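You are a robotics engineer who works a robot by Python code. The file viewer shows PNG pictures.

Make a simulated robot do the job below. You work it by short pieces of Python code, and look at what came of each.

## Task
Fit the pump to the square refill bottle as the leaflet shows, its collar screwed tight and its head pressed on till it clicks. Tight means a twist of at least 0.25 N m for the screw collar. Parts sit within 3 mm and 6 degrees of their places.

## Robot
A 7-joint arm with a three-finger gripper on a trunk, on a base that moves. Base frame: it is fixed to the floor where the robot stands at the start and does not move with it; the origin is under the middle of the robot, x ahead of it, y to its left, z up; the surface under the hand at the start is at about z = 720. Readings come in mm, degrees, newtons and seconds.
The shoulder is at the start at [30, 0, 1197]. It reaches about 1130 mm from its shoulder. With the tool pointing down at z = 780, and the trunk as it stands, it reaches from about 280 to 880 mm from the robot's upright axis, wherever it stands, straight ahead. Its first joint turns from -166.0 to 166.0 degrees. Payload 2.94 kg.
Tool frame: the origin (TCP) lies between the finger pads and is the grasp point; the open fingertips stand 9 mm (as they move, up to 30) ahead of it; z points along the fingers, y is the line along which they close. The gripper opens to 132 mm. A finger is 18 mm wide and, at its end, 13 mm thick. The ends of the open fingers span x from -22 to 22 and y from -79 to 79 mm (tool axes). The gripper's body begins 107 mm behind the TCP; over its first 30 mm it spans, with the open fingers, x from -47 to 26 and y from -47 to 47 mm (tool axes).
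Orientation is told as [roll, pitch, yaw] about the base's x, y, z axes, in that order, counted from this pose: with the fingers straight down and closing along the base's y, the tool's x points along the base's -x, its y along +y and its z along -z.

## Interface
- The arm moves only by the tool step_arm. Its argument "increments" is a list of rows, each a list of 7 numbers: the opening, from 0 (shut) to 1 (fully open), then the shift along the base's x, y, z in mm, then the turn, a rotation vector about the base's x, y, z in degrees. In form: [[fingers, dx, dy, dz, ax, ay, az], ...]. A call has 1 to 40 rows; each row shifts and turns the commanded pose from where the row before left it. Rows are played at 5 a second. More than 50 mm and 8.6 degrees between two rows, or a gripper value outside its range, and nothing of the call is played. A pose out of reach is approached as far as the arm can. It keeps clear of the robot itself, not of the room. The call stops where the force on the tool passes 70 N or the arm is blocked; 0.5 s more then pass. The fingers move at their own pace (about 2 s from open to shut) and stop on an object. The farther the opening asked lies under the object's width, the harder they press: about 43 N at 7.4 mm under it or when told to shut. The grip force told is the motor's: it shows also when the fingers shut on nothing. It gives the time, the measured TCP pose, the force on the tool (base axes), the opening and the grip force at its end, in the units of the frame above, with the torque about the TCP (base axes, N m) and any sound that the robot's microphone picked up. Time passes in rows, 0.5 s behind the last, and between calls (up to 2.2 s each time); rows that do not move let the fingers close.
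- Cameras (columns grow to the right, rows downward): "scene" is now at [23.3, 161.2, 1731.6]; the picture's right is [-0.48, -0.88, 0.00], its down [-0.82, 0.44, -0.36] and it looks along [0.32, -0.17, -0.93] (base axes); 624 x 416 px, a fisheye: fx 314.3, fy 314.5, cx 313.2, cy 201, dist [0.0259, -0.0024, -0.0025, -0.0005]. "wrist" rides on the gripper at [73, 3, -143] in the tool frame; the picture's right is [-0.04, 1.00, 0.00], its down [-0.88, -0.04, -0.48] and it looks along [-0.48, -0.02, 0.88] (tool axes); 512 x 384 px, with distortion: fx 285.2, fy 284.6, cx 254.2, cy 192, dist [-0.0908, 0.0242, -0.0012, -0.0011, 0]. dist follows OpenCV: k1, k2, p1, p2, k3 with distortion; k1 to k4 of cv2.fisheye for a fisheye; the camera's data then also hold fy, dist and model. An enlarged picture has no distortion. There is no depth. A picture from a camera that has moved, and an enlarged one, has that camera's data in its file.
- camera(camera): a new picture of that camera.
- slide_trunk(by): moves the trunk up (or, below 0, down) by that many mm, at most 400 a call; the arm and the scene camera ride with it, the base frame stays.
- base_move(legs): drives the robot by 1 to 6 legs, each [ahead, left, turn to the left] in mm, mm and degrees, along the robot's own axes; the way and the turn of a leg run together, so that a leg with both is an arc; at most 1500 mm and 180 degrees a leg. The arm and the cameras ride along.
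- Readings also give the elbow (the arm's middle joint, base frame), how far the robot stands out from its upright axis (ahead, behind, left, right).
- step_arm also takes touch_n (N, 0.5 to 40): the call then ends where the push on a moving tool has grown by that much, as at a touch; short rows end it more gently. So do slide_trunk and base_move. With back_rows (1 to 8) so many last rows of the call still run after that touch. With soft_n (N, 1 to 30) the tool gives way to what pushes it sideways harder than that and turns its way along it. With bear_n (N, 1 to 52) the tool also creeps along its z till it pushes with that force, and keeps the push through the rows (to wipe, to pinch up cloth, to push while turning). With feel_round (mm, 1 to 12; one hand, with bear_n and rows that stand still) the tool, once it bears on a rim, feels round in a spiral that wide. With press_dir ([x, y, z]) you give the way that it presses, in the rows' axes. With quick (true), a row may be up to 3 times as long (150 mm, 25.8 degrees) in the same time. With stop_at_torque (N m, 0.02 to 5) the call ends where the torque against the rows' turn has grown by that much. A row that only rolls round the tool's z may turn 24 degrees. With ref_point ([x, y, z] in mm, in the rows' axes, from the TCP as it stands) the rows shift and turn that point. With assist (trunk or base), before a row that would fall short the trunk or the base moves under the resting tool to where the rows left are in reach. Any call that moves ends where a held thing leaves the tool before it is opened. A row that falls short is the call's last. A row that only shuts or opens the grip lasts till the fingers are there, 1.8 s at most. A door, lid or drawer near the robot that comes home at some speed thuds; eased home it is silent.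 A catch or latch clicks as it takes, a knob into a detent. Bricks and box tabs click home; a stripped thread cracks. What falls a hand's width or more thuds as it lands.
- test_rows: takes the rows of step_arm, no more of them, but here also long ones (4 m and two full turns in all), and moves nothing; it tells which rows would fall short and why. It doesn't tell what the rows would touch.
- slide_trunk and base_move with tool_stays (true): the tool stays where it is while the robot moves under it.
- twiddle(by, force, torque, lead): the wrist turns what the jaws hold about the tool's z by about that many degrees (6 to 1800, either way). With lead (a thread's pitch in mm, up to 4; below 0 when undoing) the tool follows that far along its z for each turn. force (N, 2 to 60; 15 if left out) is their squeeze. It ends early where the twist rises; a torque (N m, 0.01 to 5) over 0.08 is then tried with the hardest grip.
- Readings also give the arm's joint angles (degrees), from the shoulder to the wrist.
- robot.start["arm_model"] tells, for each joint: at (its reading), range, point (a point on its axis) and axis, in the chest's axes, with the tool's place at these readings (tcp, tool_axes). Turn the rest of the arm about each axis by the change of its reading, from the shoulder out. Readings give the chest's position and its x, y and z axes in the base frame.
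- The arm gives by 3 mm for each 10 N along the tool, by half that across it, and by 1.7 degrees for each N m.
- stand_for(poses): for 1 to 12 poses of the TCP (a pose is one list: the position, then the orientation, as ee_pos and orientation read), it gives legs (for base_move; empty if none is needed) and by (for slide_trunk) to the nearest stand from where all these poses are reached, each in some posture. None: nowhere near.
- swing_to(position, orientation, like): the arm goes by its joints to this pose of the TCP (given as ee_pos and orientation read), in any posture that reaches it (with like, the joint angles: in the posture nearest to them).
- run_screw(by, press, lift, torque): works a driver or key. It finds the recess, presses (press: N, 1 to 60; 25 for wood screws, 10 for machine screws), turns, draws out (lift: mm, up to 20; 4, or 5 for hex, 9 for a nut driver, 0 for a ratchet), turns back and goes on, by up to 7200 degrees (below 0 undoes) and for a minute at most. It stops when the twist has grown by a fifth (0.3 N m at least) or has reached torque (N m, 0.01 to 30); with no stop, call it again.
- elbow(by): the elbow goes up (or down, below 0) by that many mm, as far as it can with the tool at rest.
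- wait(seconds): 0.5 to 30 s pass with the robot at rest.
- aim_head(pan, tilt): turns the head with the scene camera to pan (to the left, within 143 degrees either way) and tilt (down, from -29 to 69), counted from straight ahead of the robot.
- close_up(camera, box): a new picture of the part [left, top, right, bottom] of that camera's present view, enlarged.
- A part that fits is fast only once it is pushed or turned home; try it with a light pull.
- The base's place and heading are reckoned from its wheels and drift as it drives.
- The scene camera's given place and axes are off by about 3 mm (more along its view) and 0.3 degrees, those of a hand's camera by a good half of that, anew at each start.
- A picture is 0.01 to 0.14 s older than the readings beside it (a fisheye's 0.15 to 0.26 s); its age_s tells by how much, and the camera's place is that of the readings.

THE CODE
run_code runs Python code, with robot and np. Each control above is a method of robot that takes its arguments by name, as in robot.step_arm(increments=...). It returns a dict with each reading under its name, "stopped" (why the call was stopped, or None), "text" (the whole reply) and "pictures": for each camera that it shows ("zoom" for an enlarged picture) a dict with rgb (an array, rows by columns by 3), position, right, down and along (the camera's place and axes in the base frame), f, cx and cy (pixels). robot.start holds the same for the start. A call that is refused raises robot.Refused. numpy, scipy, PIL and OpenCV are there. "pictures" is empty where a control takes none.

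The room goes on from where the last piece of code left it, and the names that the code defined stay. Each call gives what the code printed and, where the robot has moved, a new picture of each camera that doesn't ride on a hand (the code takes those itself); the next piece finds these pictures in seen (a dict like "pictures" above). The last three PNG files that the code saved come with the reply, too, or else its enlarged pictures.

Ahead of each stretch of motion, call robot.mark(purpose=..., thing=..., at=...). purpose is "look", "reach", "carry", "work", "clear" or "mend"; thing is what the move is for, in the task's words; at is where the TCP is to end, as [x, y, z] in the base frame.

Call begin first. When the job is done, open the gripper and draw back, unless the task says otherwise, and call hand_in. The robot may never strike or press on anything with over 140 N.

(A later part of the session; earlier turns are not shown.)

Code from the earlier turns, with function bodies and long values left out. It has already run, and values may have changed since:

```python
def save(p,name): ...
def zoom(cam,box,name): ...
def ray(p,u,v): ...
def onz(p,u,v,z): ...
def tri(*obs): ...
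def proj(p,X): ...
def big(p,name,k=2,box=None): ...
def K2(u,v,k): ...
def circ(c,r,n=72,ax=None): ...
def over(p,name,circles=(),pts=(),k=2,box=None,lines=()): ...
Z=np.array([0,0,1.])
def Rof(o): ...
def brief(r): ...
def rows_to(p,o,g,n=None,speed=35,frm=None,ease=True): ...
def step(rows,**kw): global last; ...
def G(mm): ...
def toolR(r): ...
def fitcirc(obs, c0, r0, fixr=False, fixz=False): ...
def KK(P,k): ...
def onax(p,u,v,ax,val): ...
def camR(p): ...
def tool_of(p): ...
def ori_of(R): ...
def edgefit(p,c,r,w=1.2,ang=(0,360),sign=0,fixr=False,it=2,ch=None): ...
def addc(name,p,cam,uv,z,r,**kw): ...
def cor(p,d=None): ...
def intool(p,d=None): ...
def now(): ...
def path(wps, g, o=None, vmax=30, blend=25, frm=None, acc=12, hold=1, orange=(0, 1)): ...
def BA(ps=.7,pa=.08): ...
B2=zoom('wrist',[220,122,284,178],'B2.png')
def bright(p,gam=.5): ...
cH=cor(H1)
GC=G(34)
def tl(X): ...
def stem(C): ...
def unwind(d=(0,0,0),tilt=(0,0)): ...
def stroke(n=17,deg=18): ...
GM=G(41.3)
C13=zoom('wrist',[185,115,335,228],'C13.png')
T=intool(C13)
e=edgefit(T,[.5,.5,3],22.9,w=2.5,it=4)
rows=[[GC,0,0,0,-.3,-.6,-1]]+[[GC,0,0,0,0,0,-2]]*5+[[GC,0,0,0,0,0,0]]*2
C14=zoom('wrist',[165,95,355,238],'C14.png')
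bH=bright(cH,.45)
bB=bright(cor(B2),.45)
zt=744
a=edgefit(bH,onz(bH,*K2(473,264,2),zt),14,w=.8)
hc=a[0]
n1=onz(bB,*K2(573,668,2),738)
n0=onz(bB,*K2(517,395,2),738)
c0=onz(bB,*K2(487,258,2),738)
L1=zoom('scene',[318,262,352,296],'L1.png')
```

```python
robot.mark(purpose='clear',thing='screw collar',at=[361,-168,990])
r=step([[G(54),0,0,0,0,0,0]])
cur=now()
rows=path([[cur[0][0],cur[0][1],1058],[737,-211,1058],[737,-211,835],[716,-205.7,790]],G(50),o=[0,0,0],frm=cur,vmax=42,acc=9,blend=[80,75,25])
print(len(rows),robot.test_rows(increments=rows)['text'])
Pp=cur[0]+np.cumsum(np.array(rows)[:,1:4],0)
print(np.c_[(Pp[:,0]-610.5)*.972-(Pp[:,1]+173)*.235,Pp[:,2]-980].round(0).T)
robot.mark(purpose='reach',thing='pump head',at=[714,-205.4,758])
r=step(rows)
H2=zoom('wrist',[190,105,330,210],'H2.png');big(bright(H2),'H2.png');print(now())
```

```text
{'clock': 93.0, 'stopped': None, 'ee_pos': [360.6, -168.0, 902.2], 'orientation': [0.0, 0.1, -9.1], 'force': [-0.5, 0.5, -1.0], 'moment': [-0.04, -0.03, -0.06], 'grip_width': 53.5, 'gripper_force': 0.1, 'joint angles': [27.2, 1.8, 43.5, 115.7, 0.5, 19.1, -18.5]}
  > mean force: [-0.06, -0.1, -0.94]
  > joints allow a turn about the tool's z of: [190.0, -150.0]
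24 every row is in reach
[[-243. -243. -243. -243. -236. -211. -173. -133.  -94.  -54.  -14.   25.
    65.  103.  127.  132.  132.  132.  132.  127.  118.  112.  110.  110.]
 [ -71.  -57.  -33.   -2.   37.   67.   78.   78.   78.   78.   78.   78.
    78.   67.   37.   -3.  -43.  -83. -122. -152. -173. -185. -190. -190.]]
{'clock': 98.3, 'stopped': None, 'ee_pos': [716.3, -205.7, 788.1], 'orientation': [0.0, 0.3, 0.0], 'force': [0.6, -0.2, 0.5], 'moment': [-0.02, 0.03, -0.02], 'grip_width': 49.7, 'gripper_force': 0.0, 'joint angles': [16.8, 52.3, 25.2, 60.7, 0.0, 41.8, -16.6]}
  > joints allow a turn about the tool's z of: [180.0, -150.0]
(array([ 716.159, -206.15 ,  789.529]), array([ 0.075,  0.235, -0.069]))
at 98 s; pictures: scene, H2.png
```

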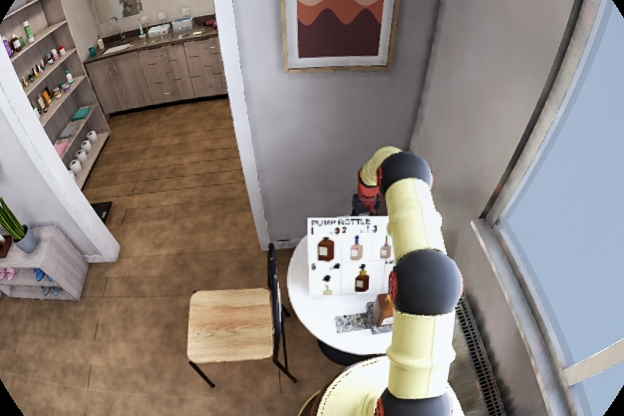

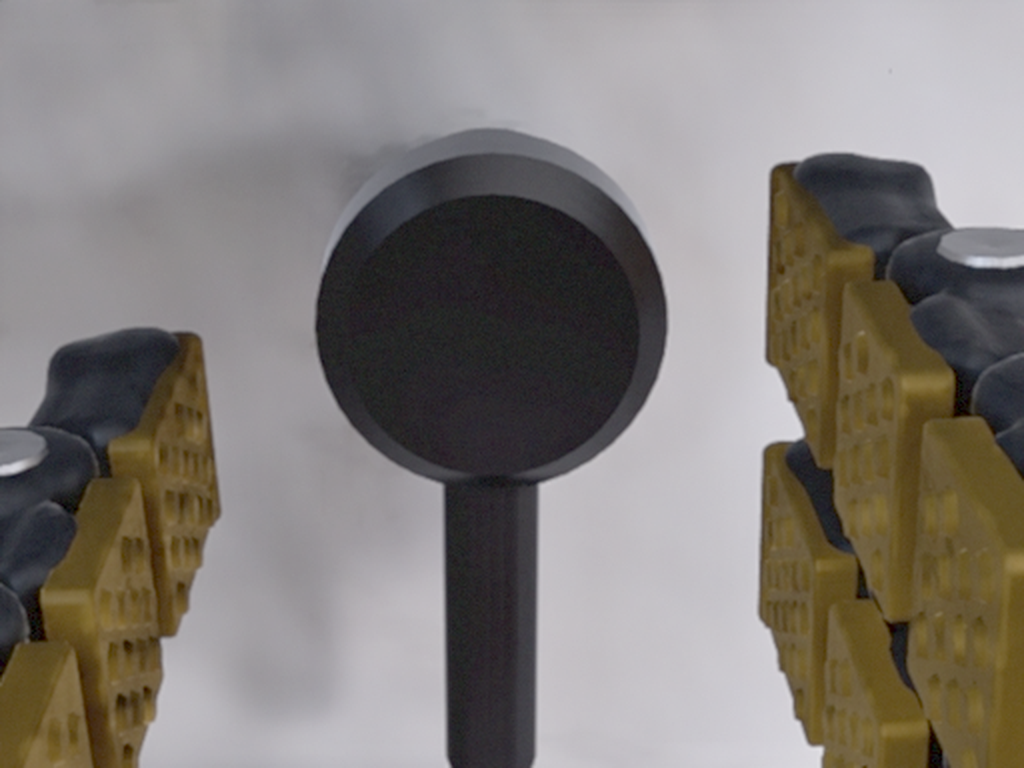

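```python
T=bright(intool(H2));t,R=tool_of(H2)
for z in (40,42,44): 
    e=edgefit(T,onz(T,*K2(492,335,2),z),14,w=.7);print(e, t+R@e[0])
e=edgefit(T,onz(T,*K2(492,335,2),42),14,w=.7)
off=e[0][:2]-[-.5,.4]; d=R@np.array([off[0],off[1],0]);print(d)
cur=now()
rows=path([cur[0]+[d[0],d[1],-31]],G(45),o=[0,0,0],frm=cur,vmax=14,acc=7)
r=step(rows)
H3=zoom('wrist',[175,115,345,243],'H3.png');print(now())
T=bright(intool(H3));e=edgefit(T,[-.5,.4,11],14,w=2,it=4,sign=1);print(e);over(T,'H3.png',[e[:2]])
```

```text
(array([ 3.356,  0.658, 40.   ]), np.float64(13.854361319566507), 0.032661905343154274, 89) [ 712.639 -205.436  749.544]
(array([ 2.619,  0.644, 42.   ]), np.float64(14.004446444174238), 0.032154822698694296, 88) [ 713.369 -205.448  747.541]
(array([ 1.88,  0.63, 44.  ]), np.float64(14.157684514804957), 0.033223104320980745, 90) [ 714.099 -205.46   745.538]
[-3.118  0.248  0.013]
{'clock': 99.5, 'stopped': None, 'ee_pos': [712.3, -205.6, 756.5], 'orientation': [0.0, 0.0, 0.0], 'force': [0.3, 1.1, -1.3], 'moment': [0.0, -0.03, 0.01], 'grip_width': 44.6, 'gripper_force': 0.2, 'joint angles': [16.9, 54.7, 25.9, 59.6, 0.1, 39.4, -16.8]}
  > joints allow a turn about the tool's z of: [190.0, -150.0]
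(array([ 712.256, -206.158,  757.347]), array([-0.081, -0.007, -0.161]))
(array([-1.072,  0.36 , 11.   ]), np.float64(14.007169298981465), 0.031401707346670804, 75)
at 100 s; pictures: scene, H3.png
```

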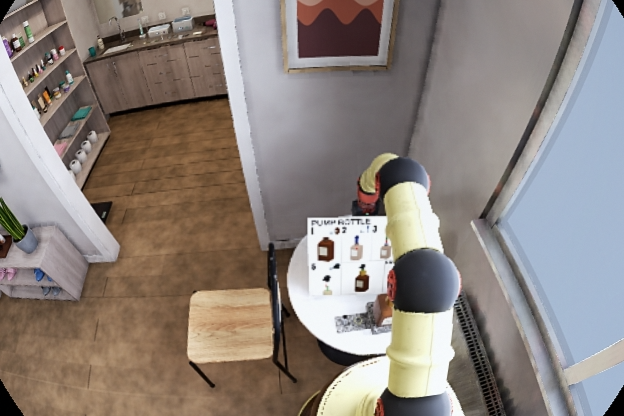

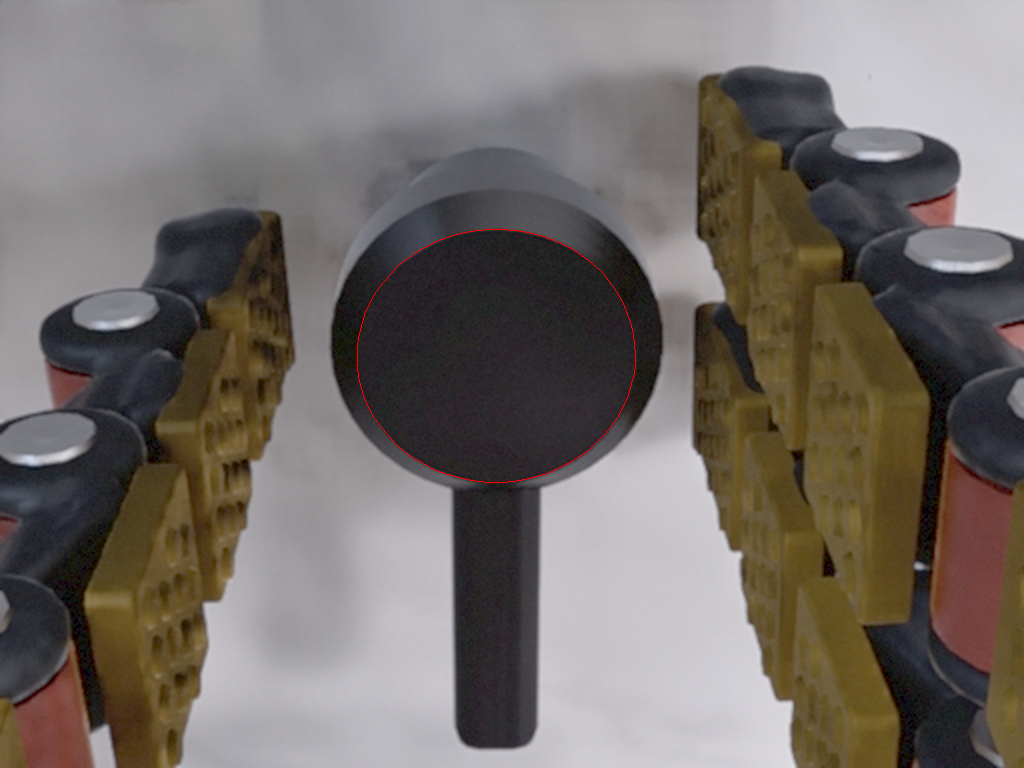

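```python
GH=G(20)
r=step([[GH,0,0,0,0,0,0]]*2)
H4=zoom('wrist',[175,115,345,243],'H4.png');print(now())
T=bright(intool(H4));e=edgefit(T,[-1,.4,11],14,w=1.5,it=4,sign=1);print(e);over(T,'H4.png',[e[:2]])
cur=now()
rows=path([[737,-211,825],[737,-211,1062],[361,-168,1062],[361,-168,1030]],GH,o=[0,0,-170],frm=cur,vmax=40,acc=8,blend=[25,75,28],orange=(.06,1))
A=np.array(rows); A[:,4:6]=0; A[:,6]*=(-186.3-cur[1][2])/A[:,6].sum(); print(A[:,6].min())
if A[:,6].min()<-8.5:
    rows=path([[737,-211,825],[737,-211,1062],[361,-168,1062],[361,-168,1030]],GH,o=[0,0,-170],frm=cur,vmax=30,acc=8,blend=[25,75,28],orange=(.06,1))
    A=np.array(rows); A[:,4:6]=0; A[:,6]*=(-186.3-cur[1][2])/A[:,6].sum(); print(A[:,6].min())
rows=A.tolist()
print(len(rows),robot.test_rows(increments=rows)['text'])
Pp=cur[0]+np.cumsum(A[:,1:4],0)
print(np.c_[(Pp[:,0]-610.5)*.972-(Pp[:,1]+173)*.235,Pp[:,2]-980,np.cumsum(A[:,6])].round(0).T)
```

```text
{'clock': 101.1, 'stopped': None, 'ee_pos': [712.6, -206.0, 756.5], 'orientation': [-0.5, 0.3, -0.2], 'force': [0.4, -0.1, -0.1], 'moment': [0.0, -0.01, -0.02], 'grip_width': 32.5, 'gripper_force': 42.7, 'joint angles': [16.7, 54.8, 25.9, 59.5, -0.7, 39.5, -16.0]}
  > mean force: [-0.09, -0.01, -0.16]
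  > joints allow a turn about the tool's z of: [190.0, -150.0]
(array([ 714.976, -205.039,  757.028]), array([-0.478,  0.107, -0.076]))
(array([-1.044,  0.198, 11.   ]), np.float64(14.026373726186664), 0.041670759454190076, 65)
-8.88386701313741
-8.399246794501039
28 every row is in reach
[[ 111.  115.  122.  129.  132.  132.  132.  132.  132.  132.  126.  110.
    85.   57.   28.   -1.  -29.  -58.  -86. -115. -144. -172. -201. -228.
  -242. -244. -244. -244.]
 [-218. -205. -186. -158. -130. -101.  -72.  -43.  -15.   14.   42.   66.
    79.   82.   82.   82.   82.   82.   82.   82.   82.   82.   82.   80.
    67.   55.   50.   50.]
 [  -0.   -0.   -0.   -8.  -16.  -25.  -33.  -41.  -50.  -58.  -67.  -75.
   -83.  -92. -100. -109. -117. -125. -134. -142. -151. -159. -167. -175.
  -181. -185. -186. -186.]]
at 101 s; pictures: scene, H4.png
```

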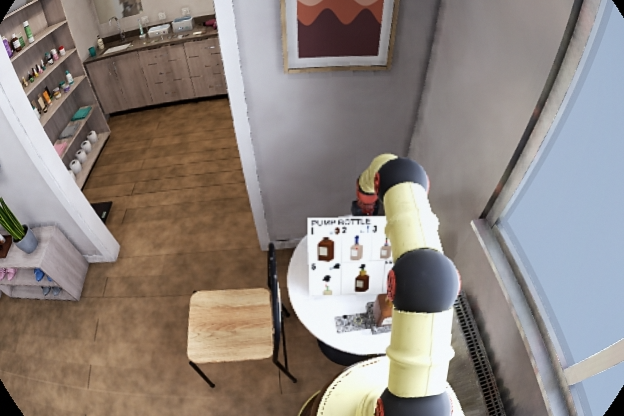

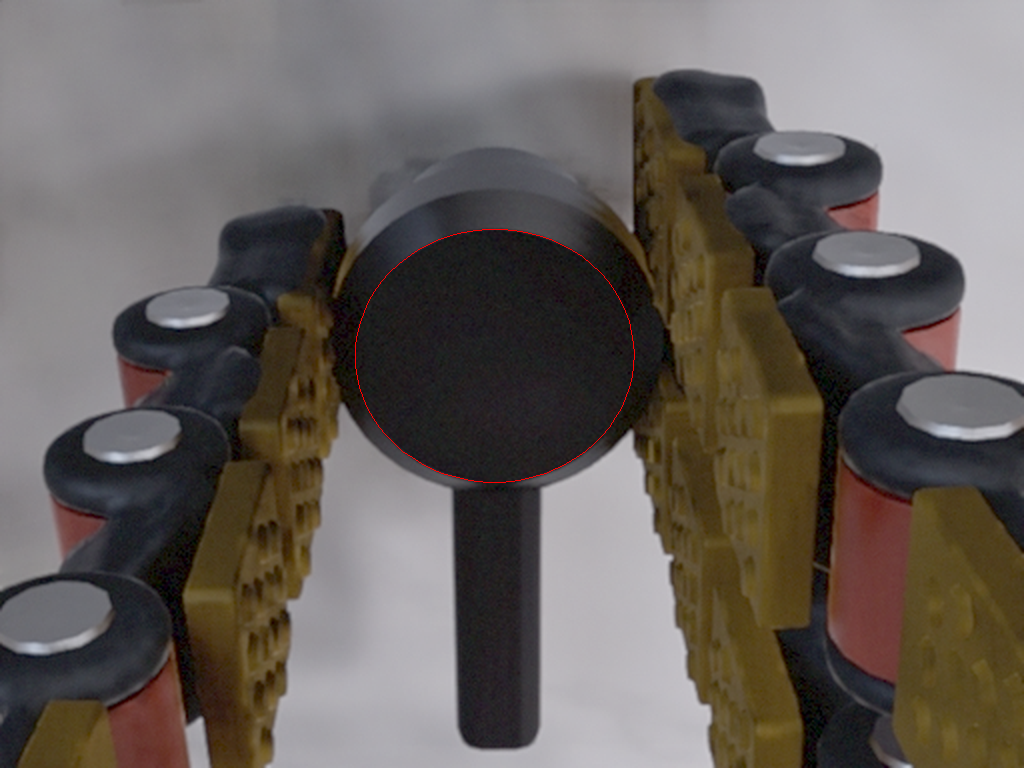

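```python
robot.mark(purpose='carry',thing='pump head',at=[361,-168,968])
r=step(rows)
H5=zoom('wrist',[205,90,315,173],'H5.png');print(now());big(H5,'H5.png')
H6=zoom('wrist',[130,45,390,240],'H6.png');big(H6,'H6.png')
we=robot.camera(camera='wrist')['pictures']['wrist'];big(we,'w.png',2)
```

```text
{'clock': 107.6, 'stopped': None, 'ee_pos': [357.7, -168.5, 1032.0], 'orientation': [-0.4, -0.1, 174.1], 'force': [-0.5, -0.1, -1.0], 'moment': [-0.01, -0.01, 0.01], 'grip_width': 32.6, 'gripper_force': 42.9, 'joint angles': [27.6, -11.3, 34.8, 119.3, 0.6, 37.3, 157.9]}
  > joints allow a turn about the tool's z of: [10.0, -330.0]
(array([ 356.509, -167.916, 1032.815]), array([ -0.292,  -0.127, 174.221]))
at 108 s; pictures: scene, H5.png, H6.png, w.png
```

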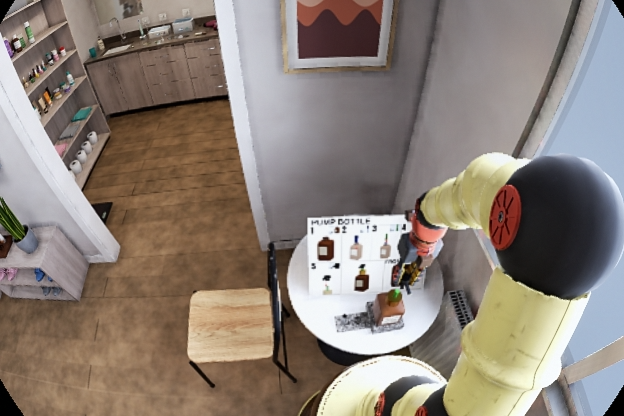

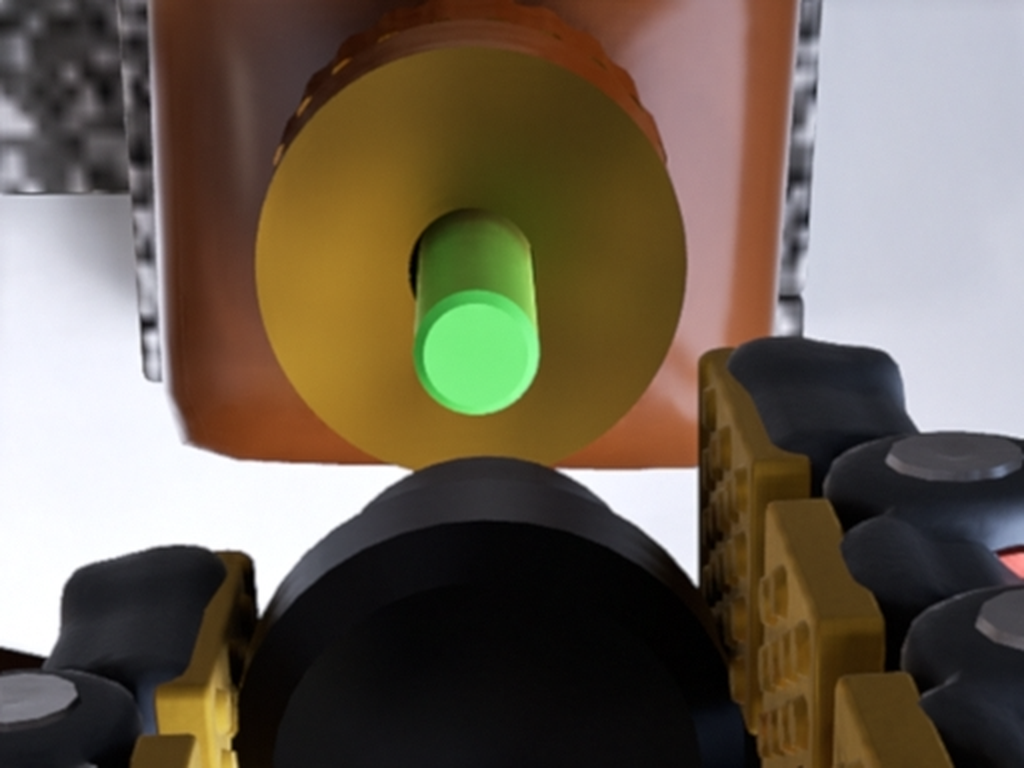

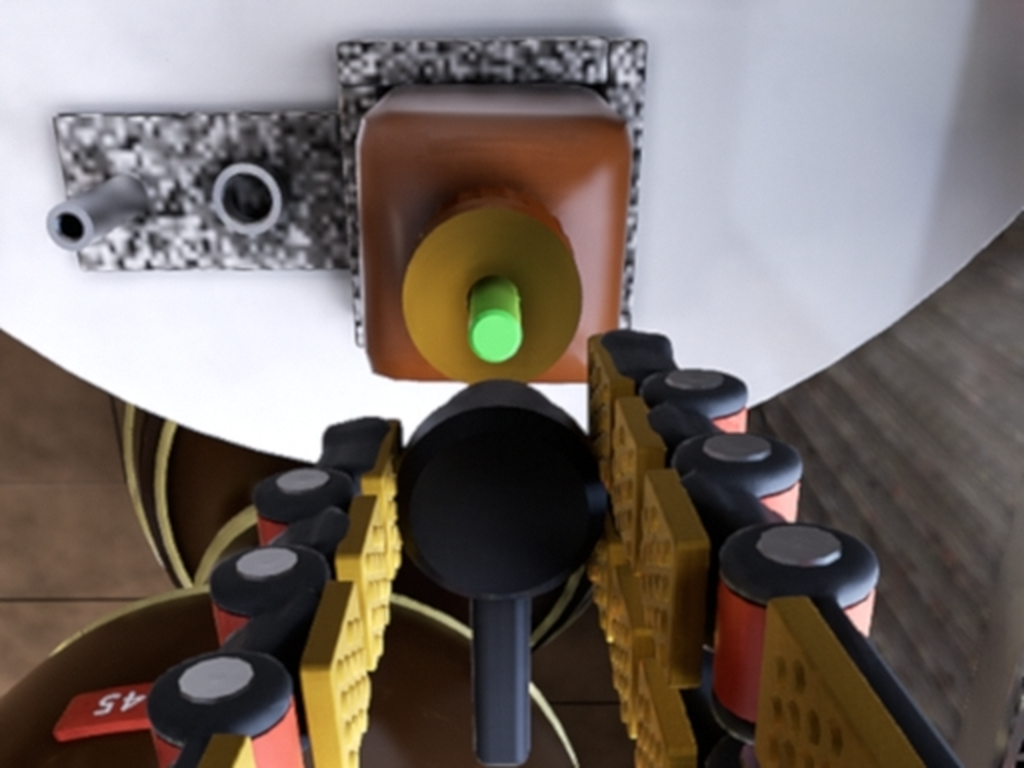

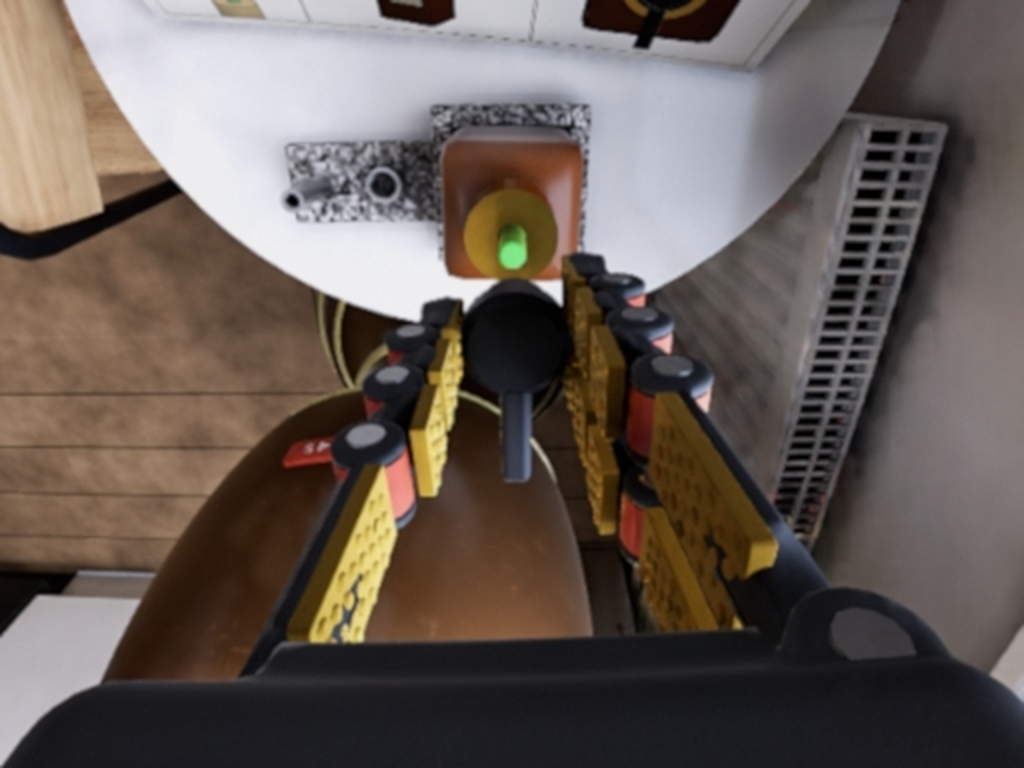

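```python
c5=cor(H5);t,R=tool_of(H5)
for z in (897,899,901): print('collar',edgefit(c5,onz(c5,*K2(472,262,2),z),22.9,w=.8,ang=(-150,150)))
for z in (928,929,930):
    es=edgefit(c5,onz(c5,*K2(477,351,2),z),6,w=.5);print('stem',es)
c6=cor(H6)
def ang(a,b): d=b-a; return np.degrees(np.arctan2(d[1],d[0]))
print('bottle back edge',ang(onz(c6,*K2(400,112,2),850),onz(c6,*K2(590,116,2),850))+90)
print('bottle front edge',ang(onz(c5,*K2(240,459,2),850),onz(c5,*K2(690,468,2),850))+90)
print('nest',ang(onz(c6,*K2(340,42,2),745),onz(c6,*K2(645,39,2),745))+90)
T=bright(intool(H6));e=edgefit(T,[-1,.2,11],14,w=1,it=3,sign=1);print(e)
hc=t+R@e[0]; nz=onz(c6,*K2(501,764,2),hc[2]-6);print('nozzle',ang(hc,nz)-180, hc)
T5=intool(H5)
for z in (36,38,40): print('skirt',edgefit(T5,[-1,.2,z],13,w=1.2,ang=(-45,45),fixr=True))
```

```text
collar (array([ 357.772, -167.064,  897.   ]), np.float64(23.180235698273126), 0.019714646614076514, 74)
collar (array([ 358.27 , -167.139,  899.   ]), np.float64(23.0123267929399), 0.01729672348684197, 74)
collar (array([ 358.765, -167.215,  901.   ]), np.float64(22.84603829542254), 0.018487679372890753, 74)
stem (array([ 357.624, -167.602,  928.   ]), np.float64(6.100188368851195), 0.026670099340805997, 88)
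stem (array([ 357.903, -167.643,  929.   ]), np.float64(6.0749576312632225), 0.026996433291804678, 88)
stem (array([ 358.183, -167.683,  930.   ]), np.float64(6.050720576316009), 0.02573251166354673, 88)
bottle back edge -9.466419191460133
bottle front edge -9.458503685372392
nest -7.8706121988829665
(array([-0.933,  0.152, 11.   ]), np.float64(14.031232023697221), 0.11440818321422519, 43)
nozzle -7.642052657672309 [ 355.546 -167.915 1021.817]
skirt (array([ 0.047,  0.558, 36.   ]), 13, 0.08451054528143942, 23)
skirt (array([-0.591,  0.526, 38.   ]), 13, 0.07252706978237278, 23)
skirt (array([-1.216,  0.492, 40.   ]), 13, 0.06003567065153348, 23)
at 108 s; pictures: none, as the robot has not moved
```

```python
cur=now()
rows=path([[359.1,-167.3,976]],GH,o=[0,0,172.4],frm=cur,vmax=18,acc=7)
r=step(rows)
H7=zoom('wrist',[200,95,320,185],'H7.png');print(now())
T=intool(H7);t,R=tool_of(H7)
for z in (899,900.5):
    ec=edgefit(T,tl([358.5,-167.2,z]),22.9,w=3,ang=(-95,70),it=4);print(ec)
sp=ec[0]+R.T@np.array([-.3,-.5,30.2]);print('stem expected',sp)
over(T,'H7.png',[ec[:2],(sp,6),(sp+[0,0,30],6),([-.7,.5,38],13),([-.7,.5,38],6)])
S7=zoom('scene',[372,265,424,317],'S1.png');big(S7,'S1.png',1.5)
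```

```text
{'clock': 109.2, 'stopped': None, 'ee_pos': [361.1, -166.6, 973.6], 'orientation': [0.4, 0.3, 172.2], 'force': [0.6, 0.0, -0.4], 'moment': [-0.01, 0.03, -0.03], 'grip_width': 32.6, 'gripper_force': 43.2, 'joint angles': [26.8, -6.9, 39.5, 118.4, -0.2, 28.5, 161.1]}
  > joints allow a turn about the tool's z of: [10.0, -330.0]
(array([ 358.987, -165.707,  975.177]), array([  0.346,   0.266, 172.32 ]))
(array([-1.266,  0.849, 76.182]), np.float64(23.05040674078906), 0.02165292875271696, 40)
(array([-0.783,  0.863, 74.682]), np.float64(22.89874042976332), 0.021804040157396898, 40)
stem expected [-0.873  1.581 44.485]
at 109 s; pictures: scene, H7.png, S1.png
```

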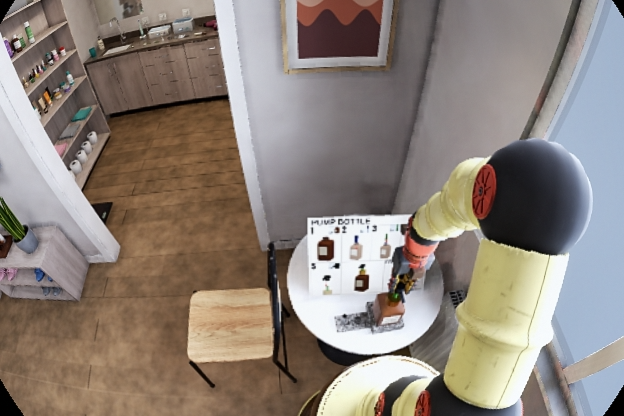

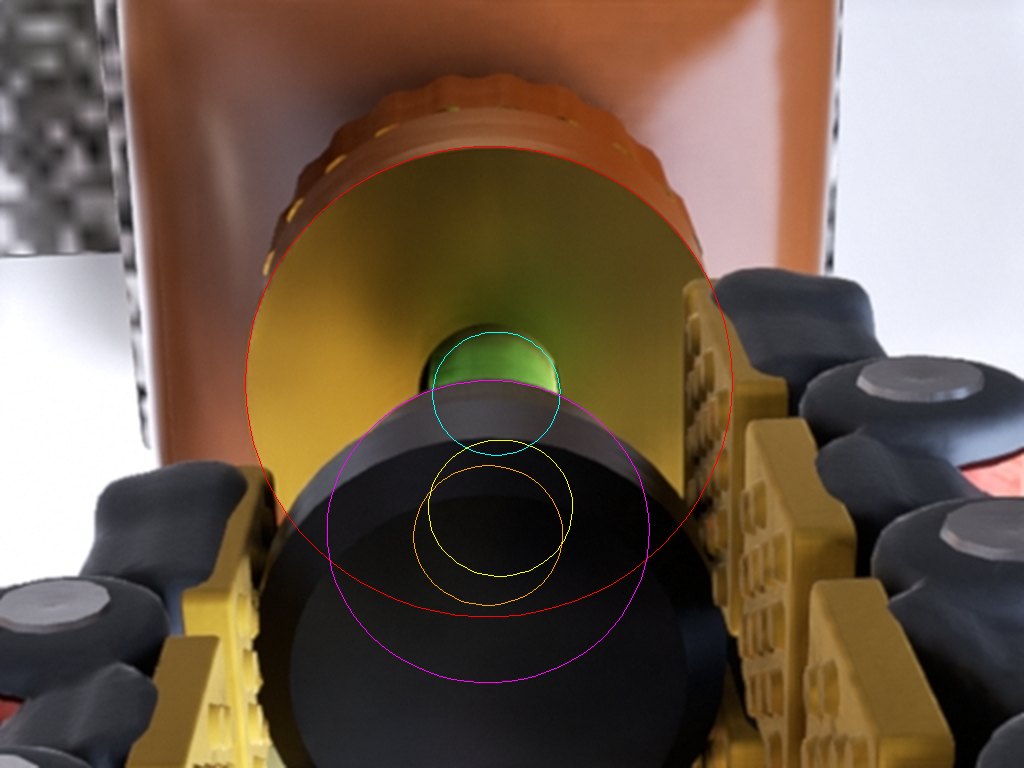

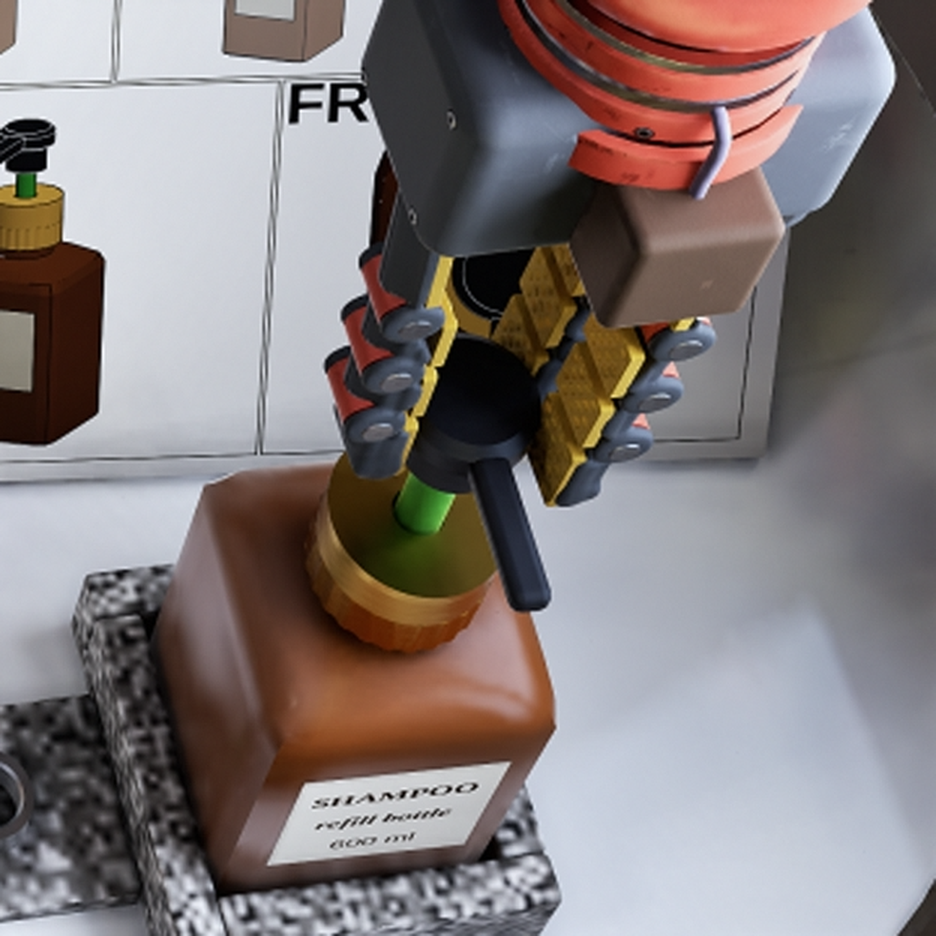

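```python
d=R@np.array([-.1,.7,0])
rows=[[GH,d[0],d[1],-2,-.15,-.1,0]]+[[GH,0,0,-2,0,0,0]]*11
r=step(rows,touch_n=5)
H8=zoom('wrist',[200,95,320,185],'H8.png');print(now())
T=intool(H8);t,R=tool_of(H8)
ec=edgefit(T,tl([358.5,-167.2,900.5]),22.9,w=3,ang=(-80,55),it=4);print(ec)
over(T,'H8.png',[ec[:2],([-.7,.5,38],13)])
S8=zoom('scene',[372,265,424,317],'S1.png');big(S8,'S1.png',1.5)
```

```text
{'clock': 111.2, 'stopped': "stopped in row 8: the force on the tool changed by as much as was asked; the commanded pose now lies on the row's line, as far along as the tool got", 'ee_pos': [360.7, -168.1, 964.8], 'orientation': [0.3, 0.2, 172.2], 'force': [-0.7, 0.5, 0.2], 'moment': [0.02, 0.02, 0.03], 'grip_width': 32.6, 'gripper_force': 42.9, 'joint angles': [27.0, -5.8, 40.3, 117.8, -0.2, 27.2, 160.9]}
  > joints allow a turn about the tool's z of: [10.0, -330.0]
  > stopped in row 8: the force on the tool changed by as much as was asked; the commanded pose now lies on the row's line, as far along as the tool got
(array([ 360.291, -168.373,  964.596]), array([  0.284,   0.096, 172.301]))
(array([-1.679, -0.546, 64.087]), np.float64(22.933796741288056), 0.02162464885245896, 33)
at 111 s; pictures: scene, H8.png, S1.png
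```

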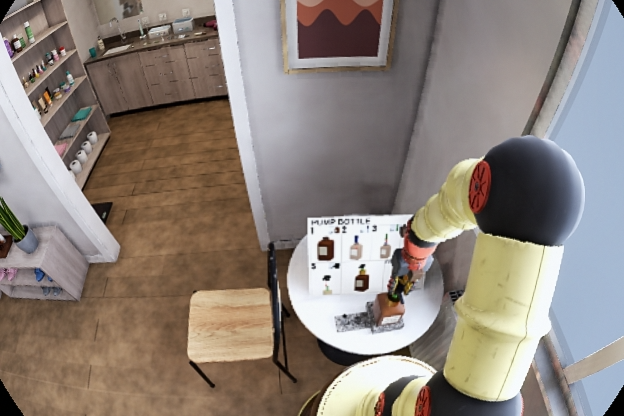

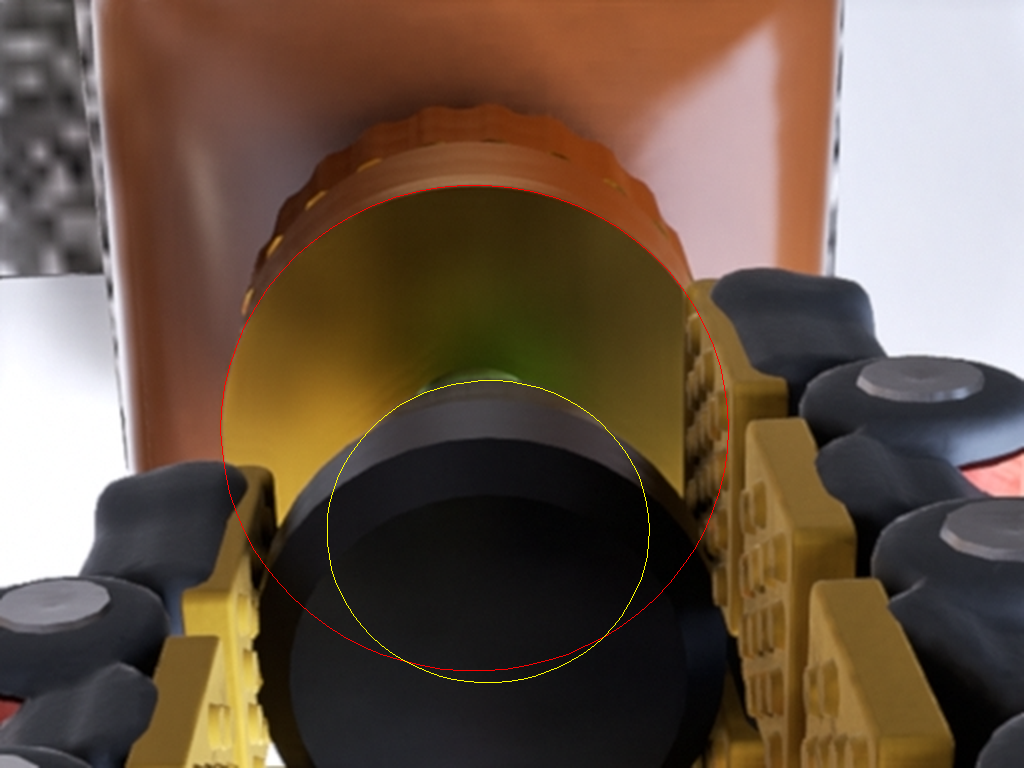

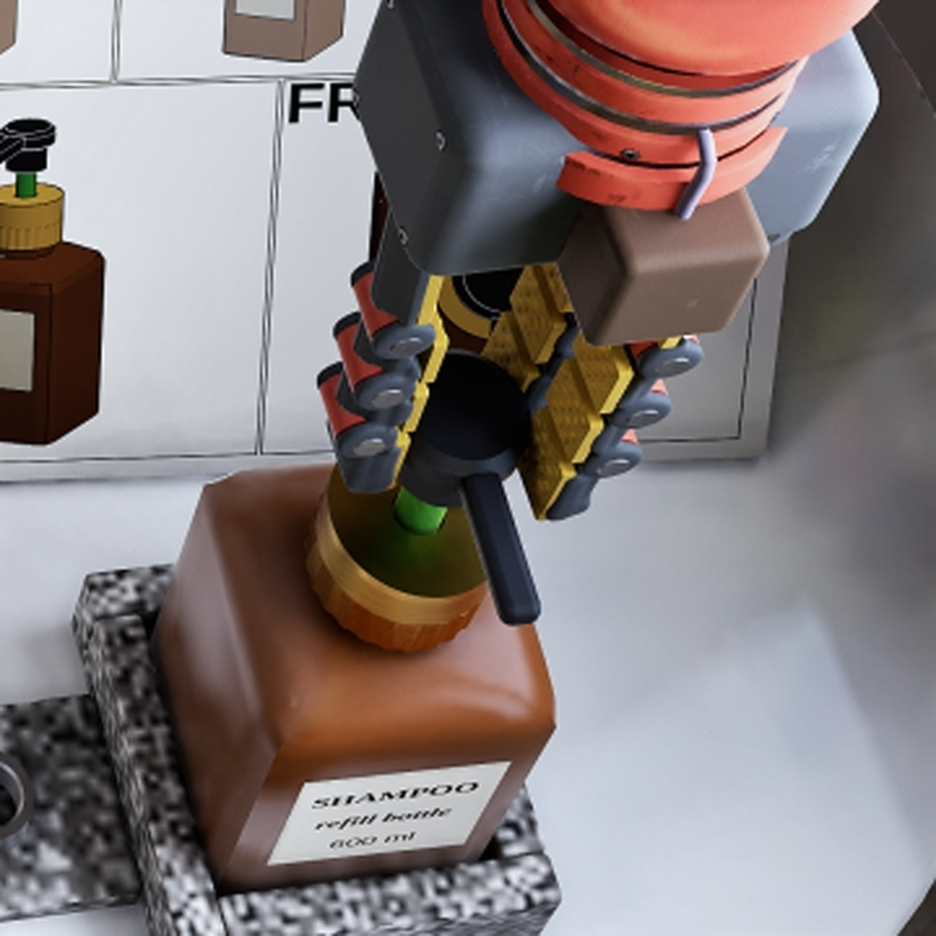

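```python
robot.mark(purpose='work',thing='pump head',at=[360,-168,958])
rows=[[GH,-.5,.3,-1.5,0,0,0]]+[[GH,0,0,-1.5,0,0,0]]*11
r=step(rows,touch_n=30)
H9=zoom('wrist',[200,95,320,185],'H9.png');print(now())
T=intool(H9);t,R=tool_of(H9)
ec=edgefit(T,tl([358.5,-167.2,900.5]),22.9,w=3,ang=(-75,50),it=4);print(ec)
over(T,'H9.png',[ec[:2],([-.7,.5,38],13)])
S9=zoom('scene',[372,265,424,317],'S1.png');big(S9,'S1.png',1.5)
```

```text
{'clock': 114.5, 'stopped': "stopped in row 12: the force on the tool changed by as much as was asked; the commanded pose now lies on the row's line, as far along as the tool got", 'ee_pos': [362.4, -167.9, 958.4], 'orientation': [0.1, 0.4, 172.3], 'force': [-0.8, 1.1, 3.3], 'moment': [0.04, -0.01, 0.03], 'grip_width': 32.6, 'gripper_force': 43.4, 'joint angles': [27.1, -5.1, 40.8, 117.5, 0.1, 26.4, 160.6]}
  > joints allow a turn about the tool's z of: [10.0, -330.0]
  > heard: snap
  > stopped in row 12: the force on the tool changed by as much as was asked; the commanded pose now lies on the row's line, as far along as the tool got
(array([ 360.109, -167.596,  958.034]), array([  0.216,   0.226, 172.418]))
(array([-1.46 , -0.592, 57.526]), np.float64(22.685034796118224), 0.021017589541035164, 31)
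at 114 s; pictures: scene, H9.png, S1.png
```

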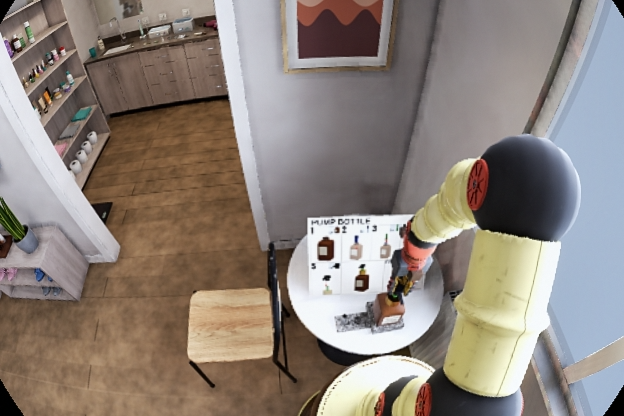

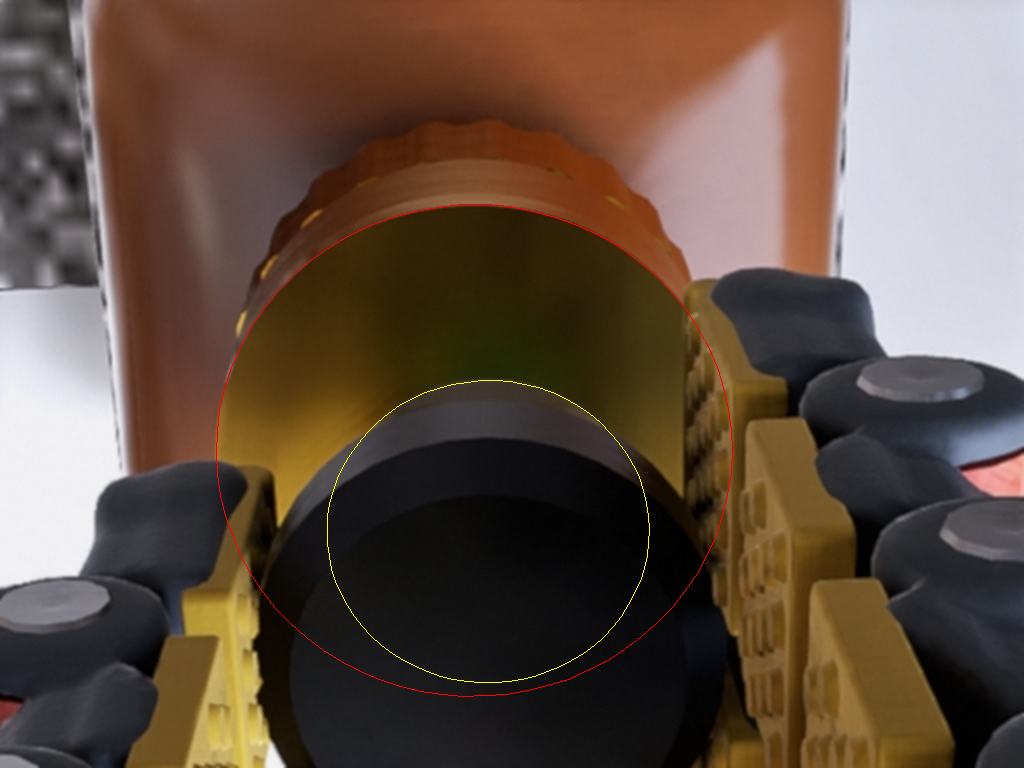

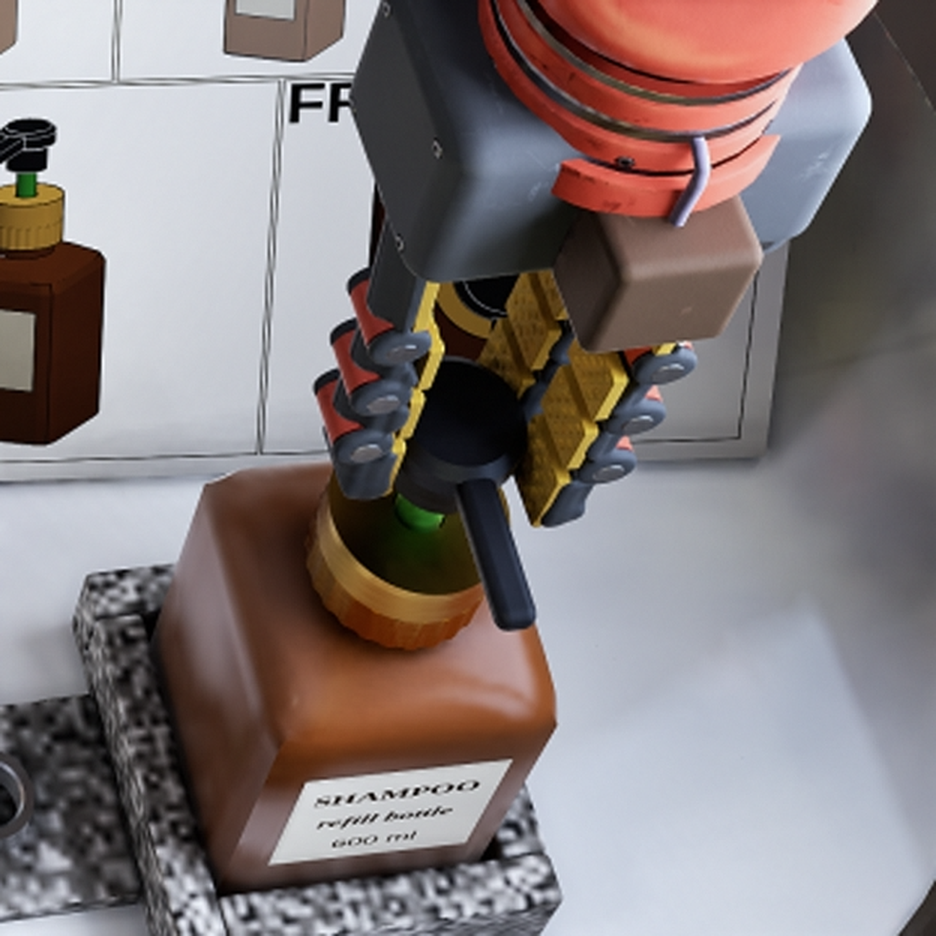

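```python
robot.mark(purpose='work',thing='pump head',at=[361,-168,963])
rows=[[GH,0,0,1.5,0,0,0]]*4+[[GH,0,0,0,0,0,0]]*2
r=step(rows,touch_n=7)
H10=zoom('wrist',[200,95,320,185],'H10.png');print(now())
T=intool(H10);t,R=tool_of(H10)
ec2=edgefit(T,ec[0],22.7,w=2,ang=(-75,50),it=4);print(ec2)
over(T,'H10.png',[ec[:2],([-.7,.5,38],13)])
S10=zoom('scene',[372,265,424,317],'S1.png');big(S10,'S1.png',1.5)
```

```text
{'clock': 115.8, 'stopped': None, 'ee_pos': [360.6, -167.3, 961.3], 'orientation': [0.2, 0.3, 172.3], 'force': [-0.6, -0.1, -3.9], 'moment': [-0.02, 0.01, -0.02], 'grip_width': 32.6, 'gripper_force': 42.5, 'joint angles': [27.1, -5.8, 40.5, 118.0, -0.1, 26.9, 160.7]}
  > mean force: [-0.16, -0.15, -2.95]
  > joints allow a turn about the tool's z of: [10.0, -330.0]
(array([ 358.764, -166.699,  962.348]), array([  0.271,   0.213, 172.395]))
(array([ 1.382, -0.346, 57.526]), np.float64(22.311983790028357), 0.027192886313635256, 32)
at 116 s; pictures: scene, H10.png, S1.png
```

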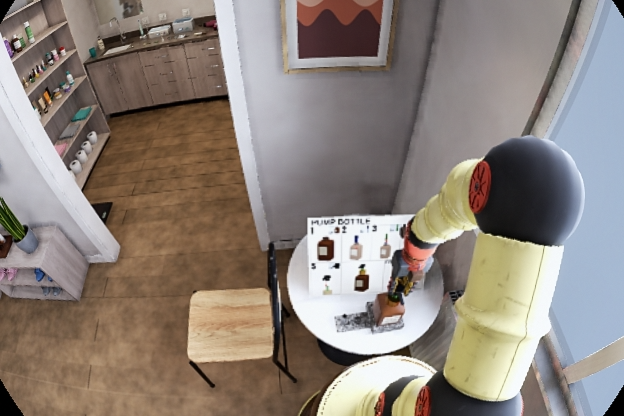

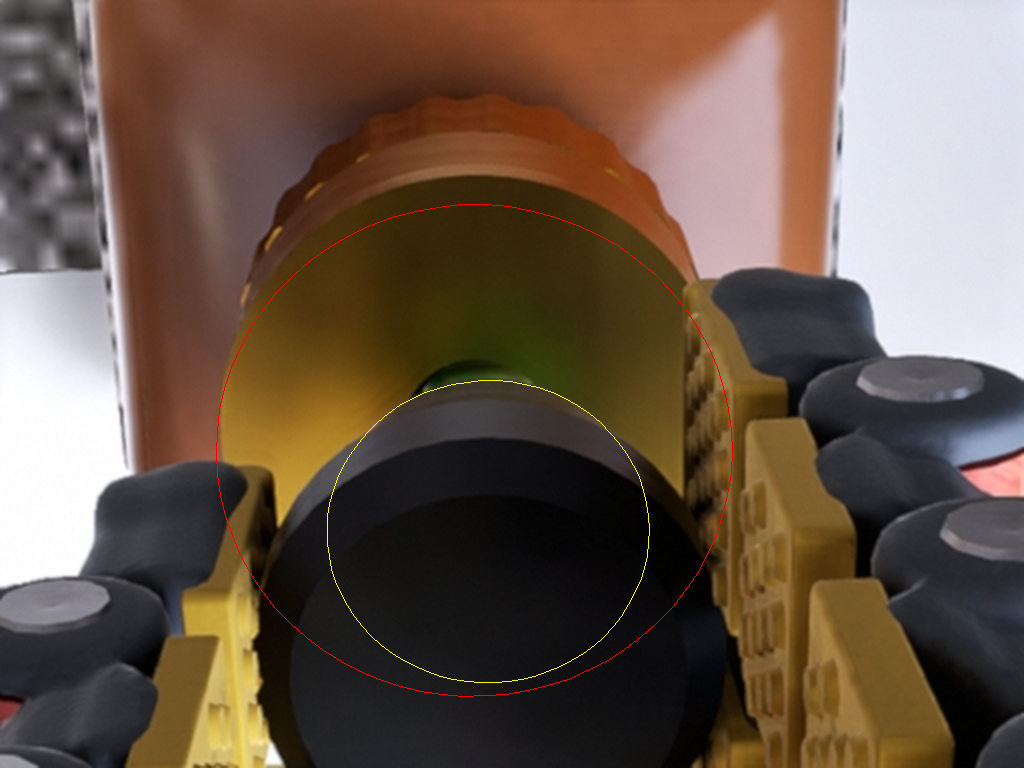

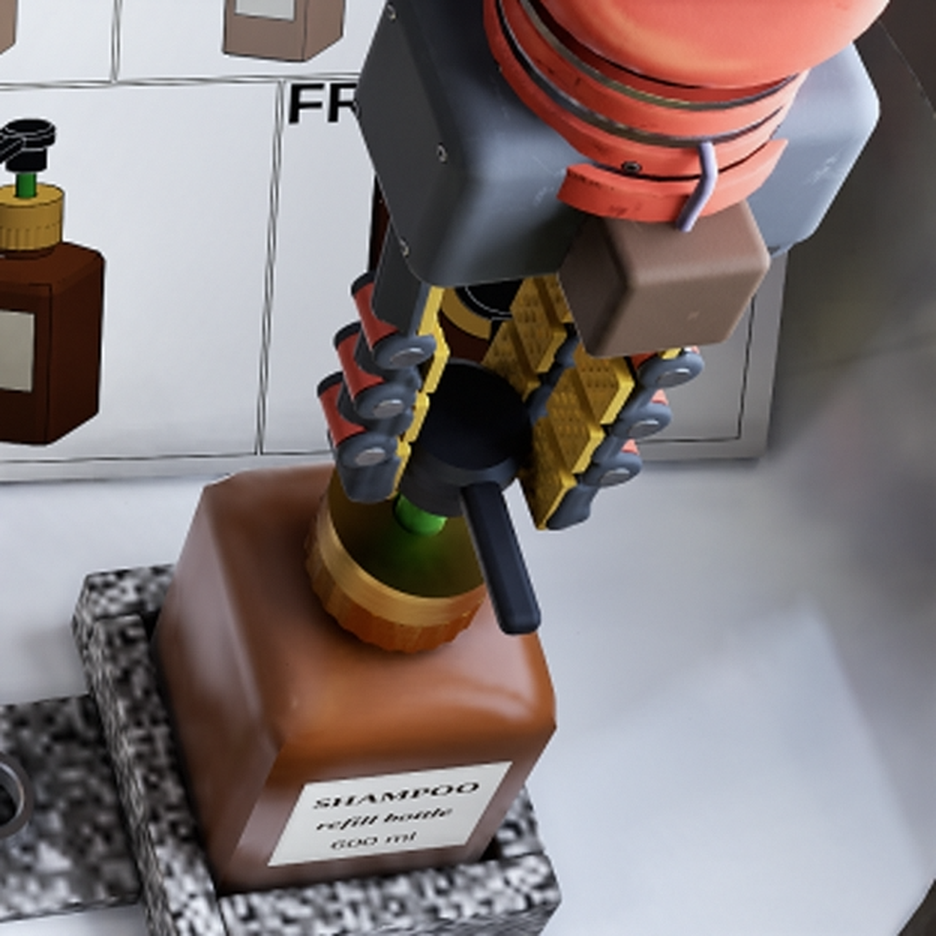

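```python
robot.mark(purpose='work',thing='pump head',at=[361,-168,958])
rows=[[GH,0,0,-1.5,0,0,0]]*4+[[GH,0,0,0,0,0,0]]*2
r=step(rows)
H11=zoom('wrist',[200,95,320,185],'H11.png');print(now())
T=intool(H11);t,R=tool_of(H11)
ec3=edgefit(T,ec[0],22.7,w=2,ang=(-75,50),it=4);print(ec3,ec)
over(T,'H11.png',[ec[:2],([-.7,.5,38],13)])
H12=zoom('wrist',[130,45,390,240],'H12.png');big(H12,'H12.png')
```

```text
{'clock': 117.1, 'stopped': None, 'ee_pos': [360.1, -167.2, 958.1], 'orientation': [0.2, 0.4, 172.3], 'force': [0.4, 1.0, 1.2], 'moment': [0.02, -0.05, -0.04], 'grip_width': 32.6, 'gripper_force': 43.1, 'joint angles': [27.1, -5.3, 40.8, 117.8, -0.1, 26.2, 160.7]}
  > mean force: [-0.16, 0.32, 0.72]
  > joints allow a turn about the tool's z of: [10.0, -330.0]
(array([ 360.568, -167.336,  959.184]), array([  0.339,   0.261, 172.358]))
(array([-0.24 , -0.431, 57.526]), np.float64(22.695620612195384), 0.024155500222924786, 31) (array([-1.46 , -0.592, 57.526]), np.float64(22.685034796118224), 0.021017589541035164, 31)
at 117 s; pictures: scene, H11.png, H12.png
```

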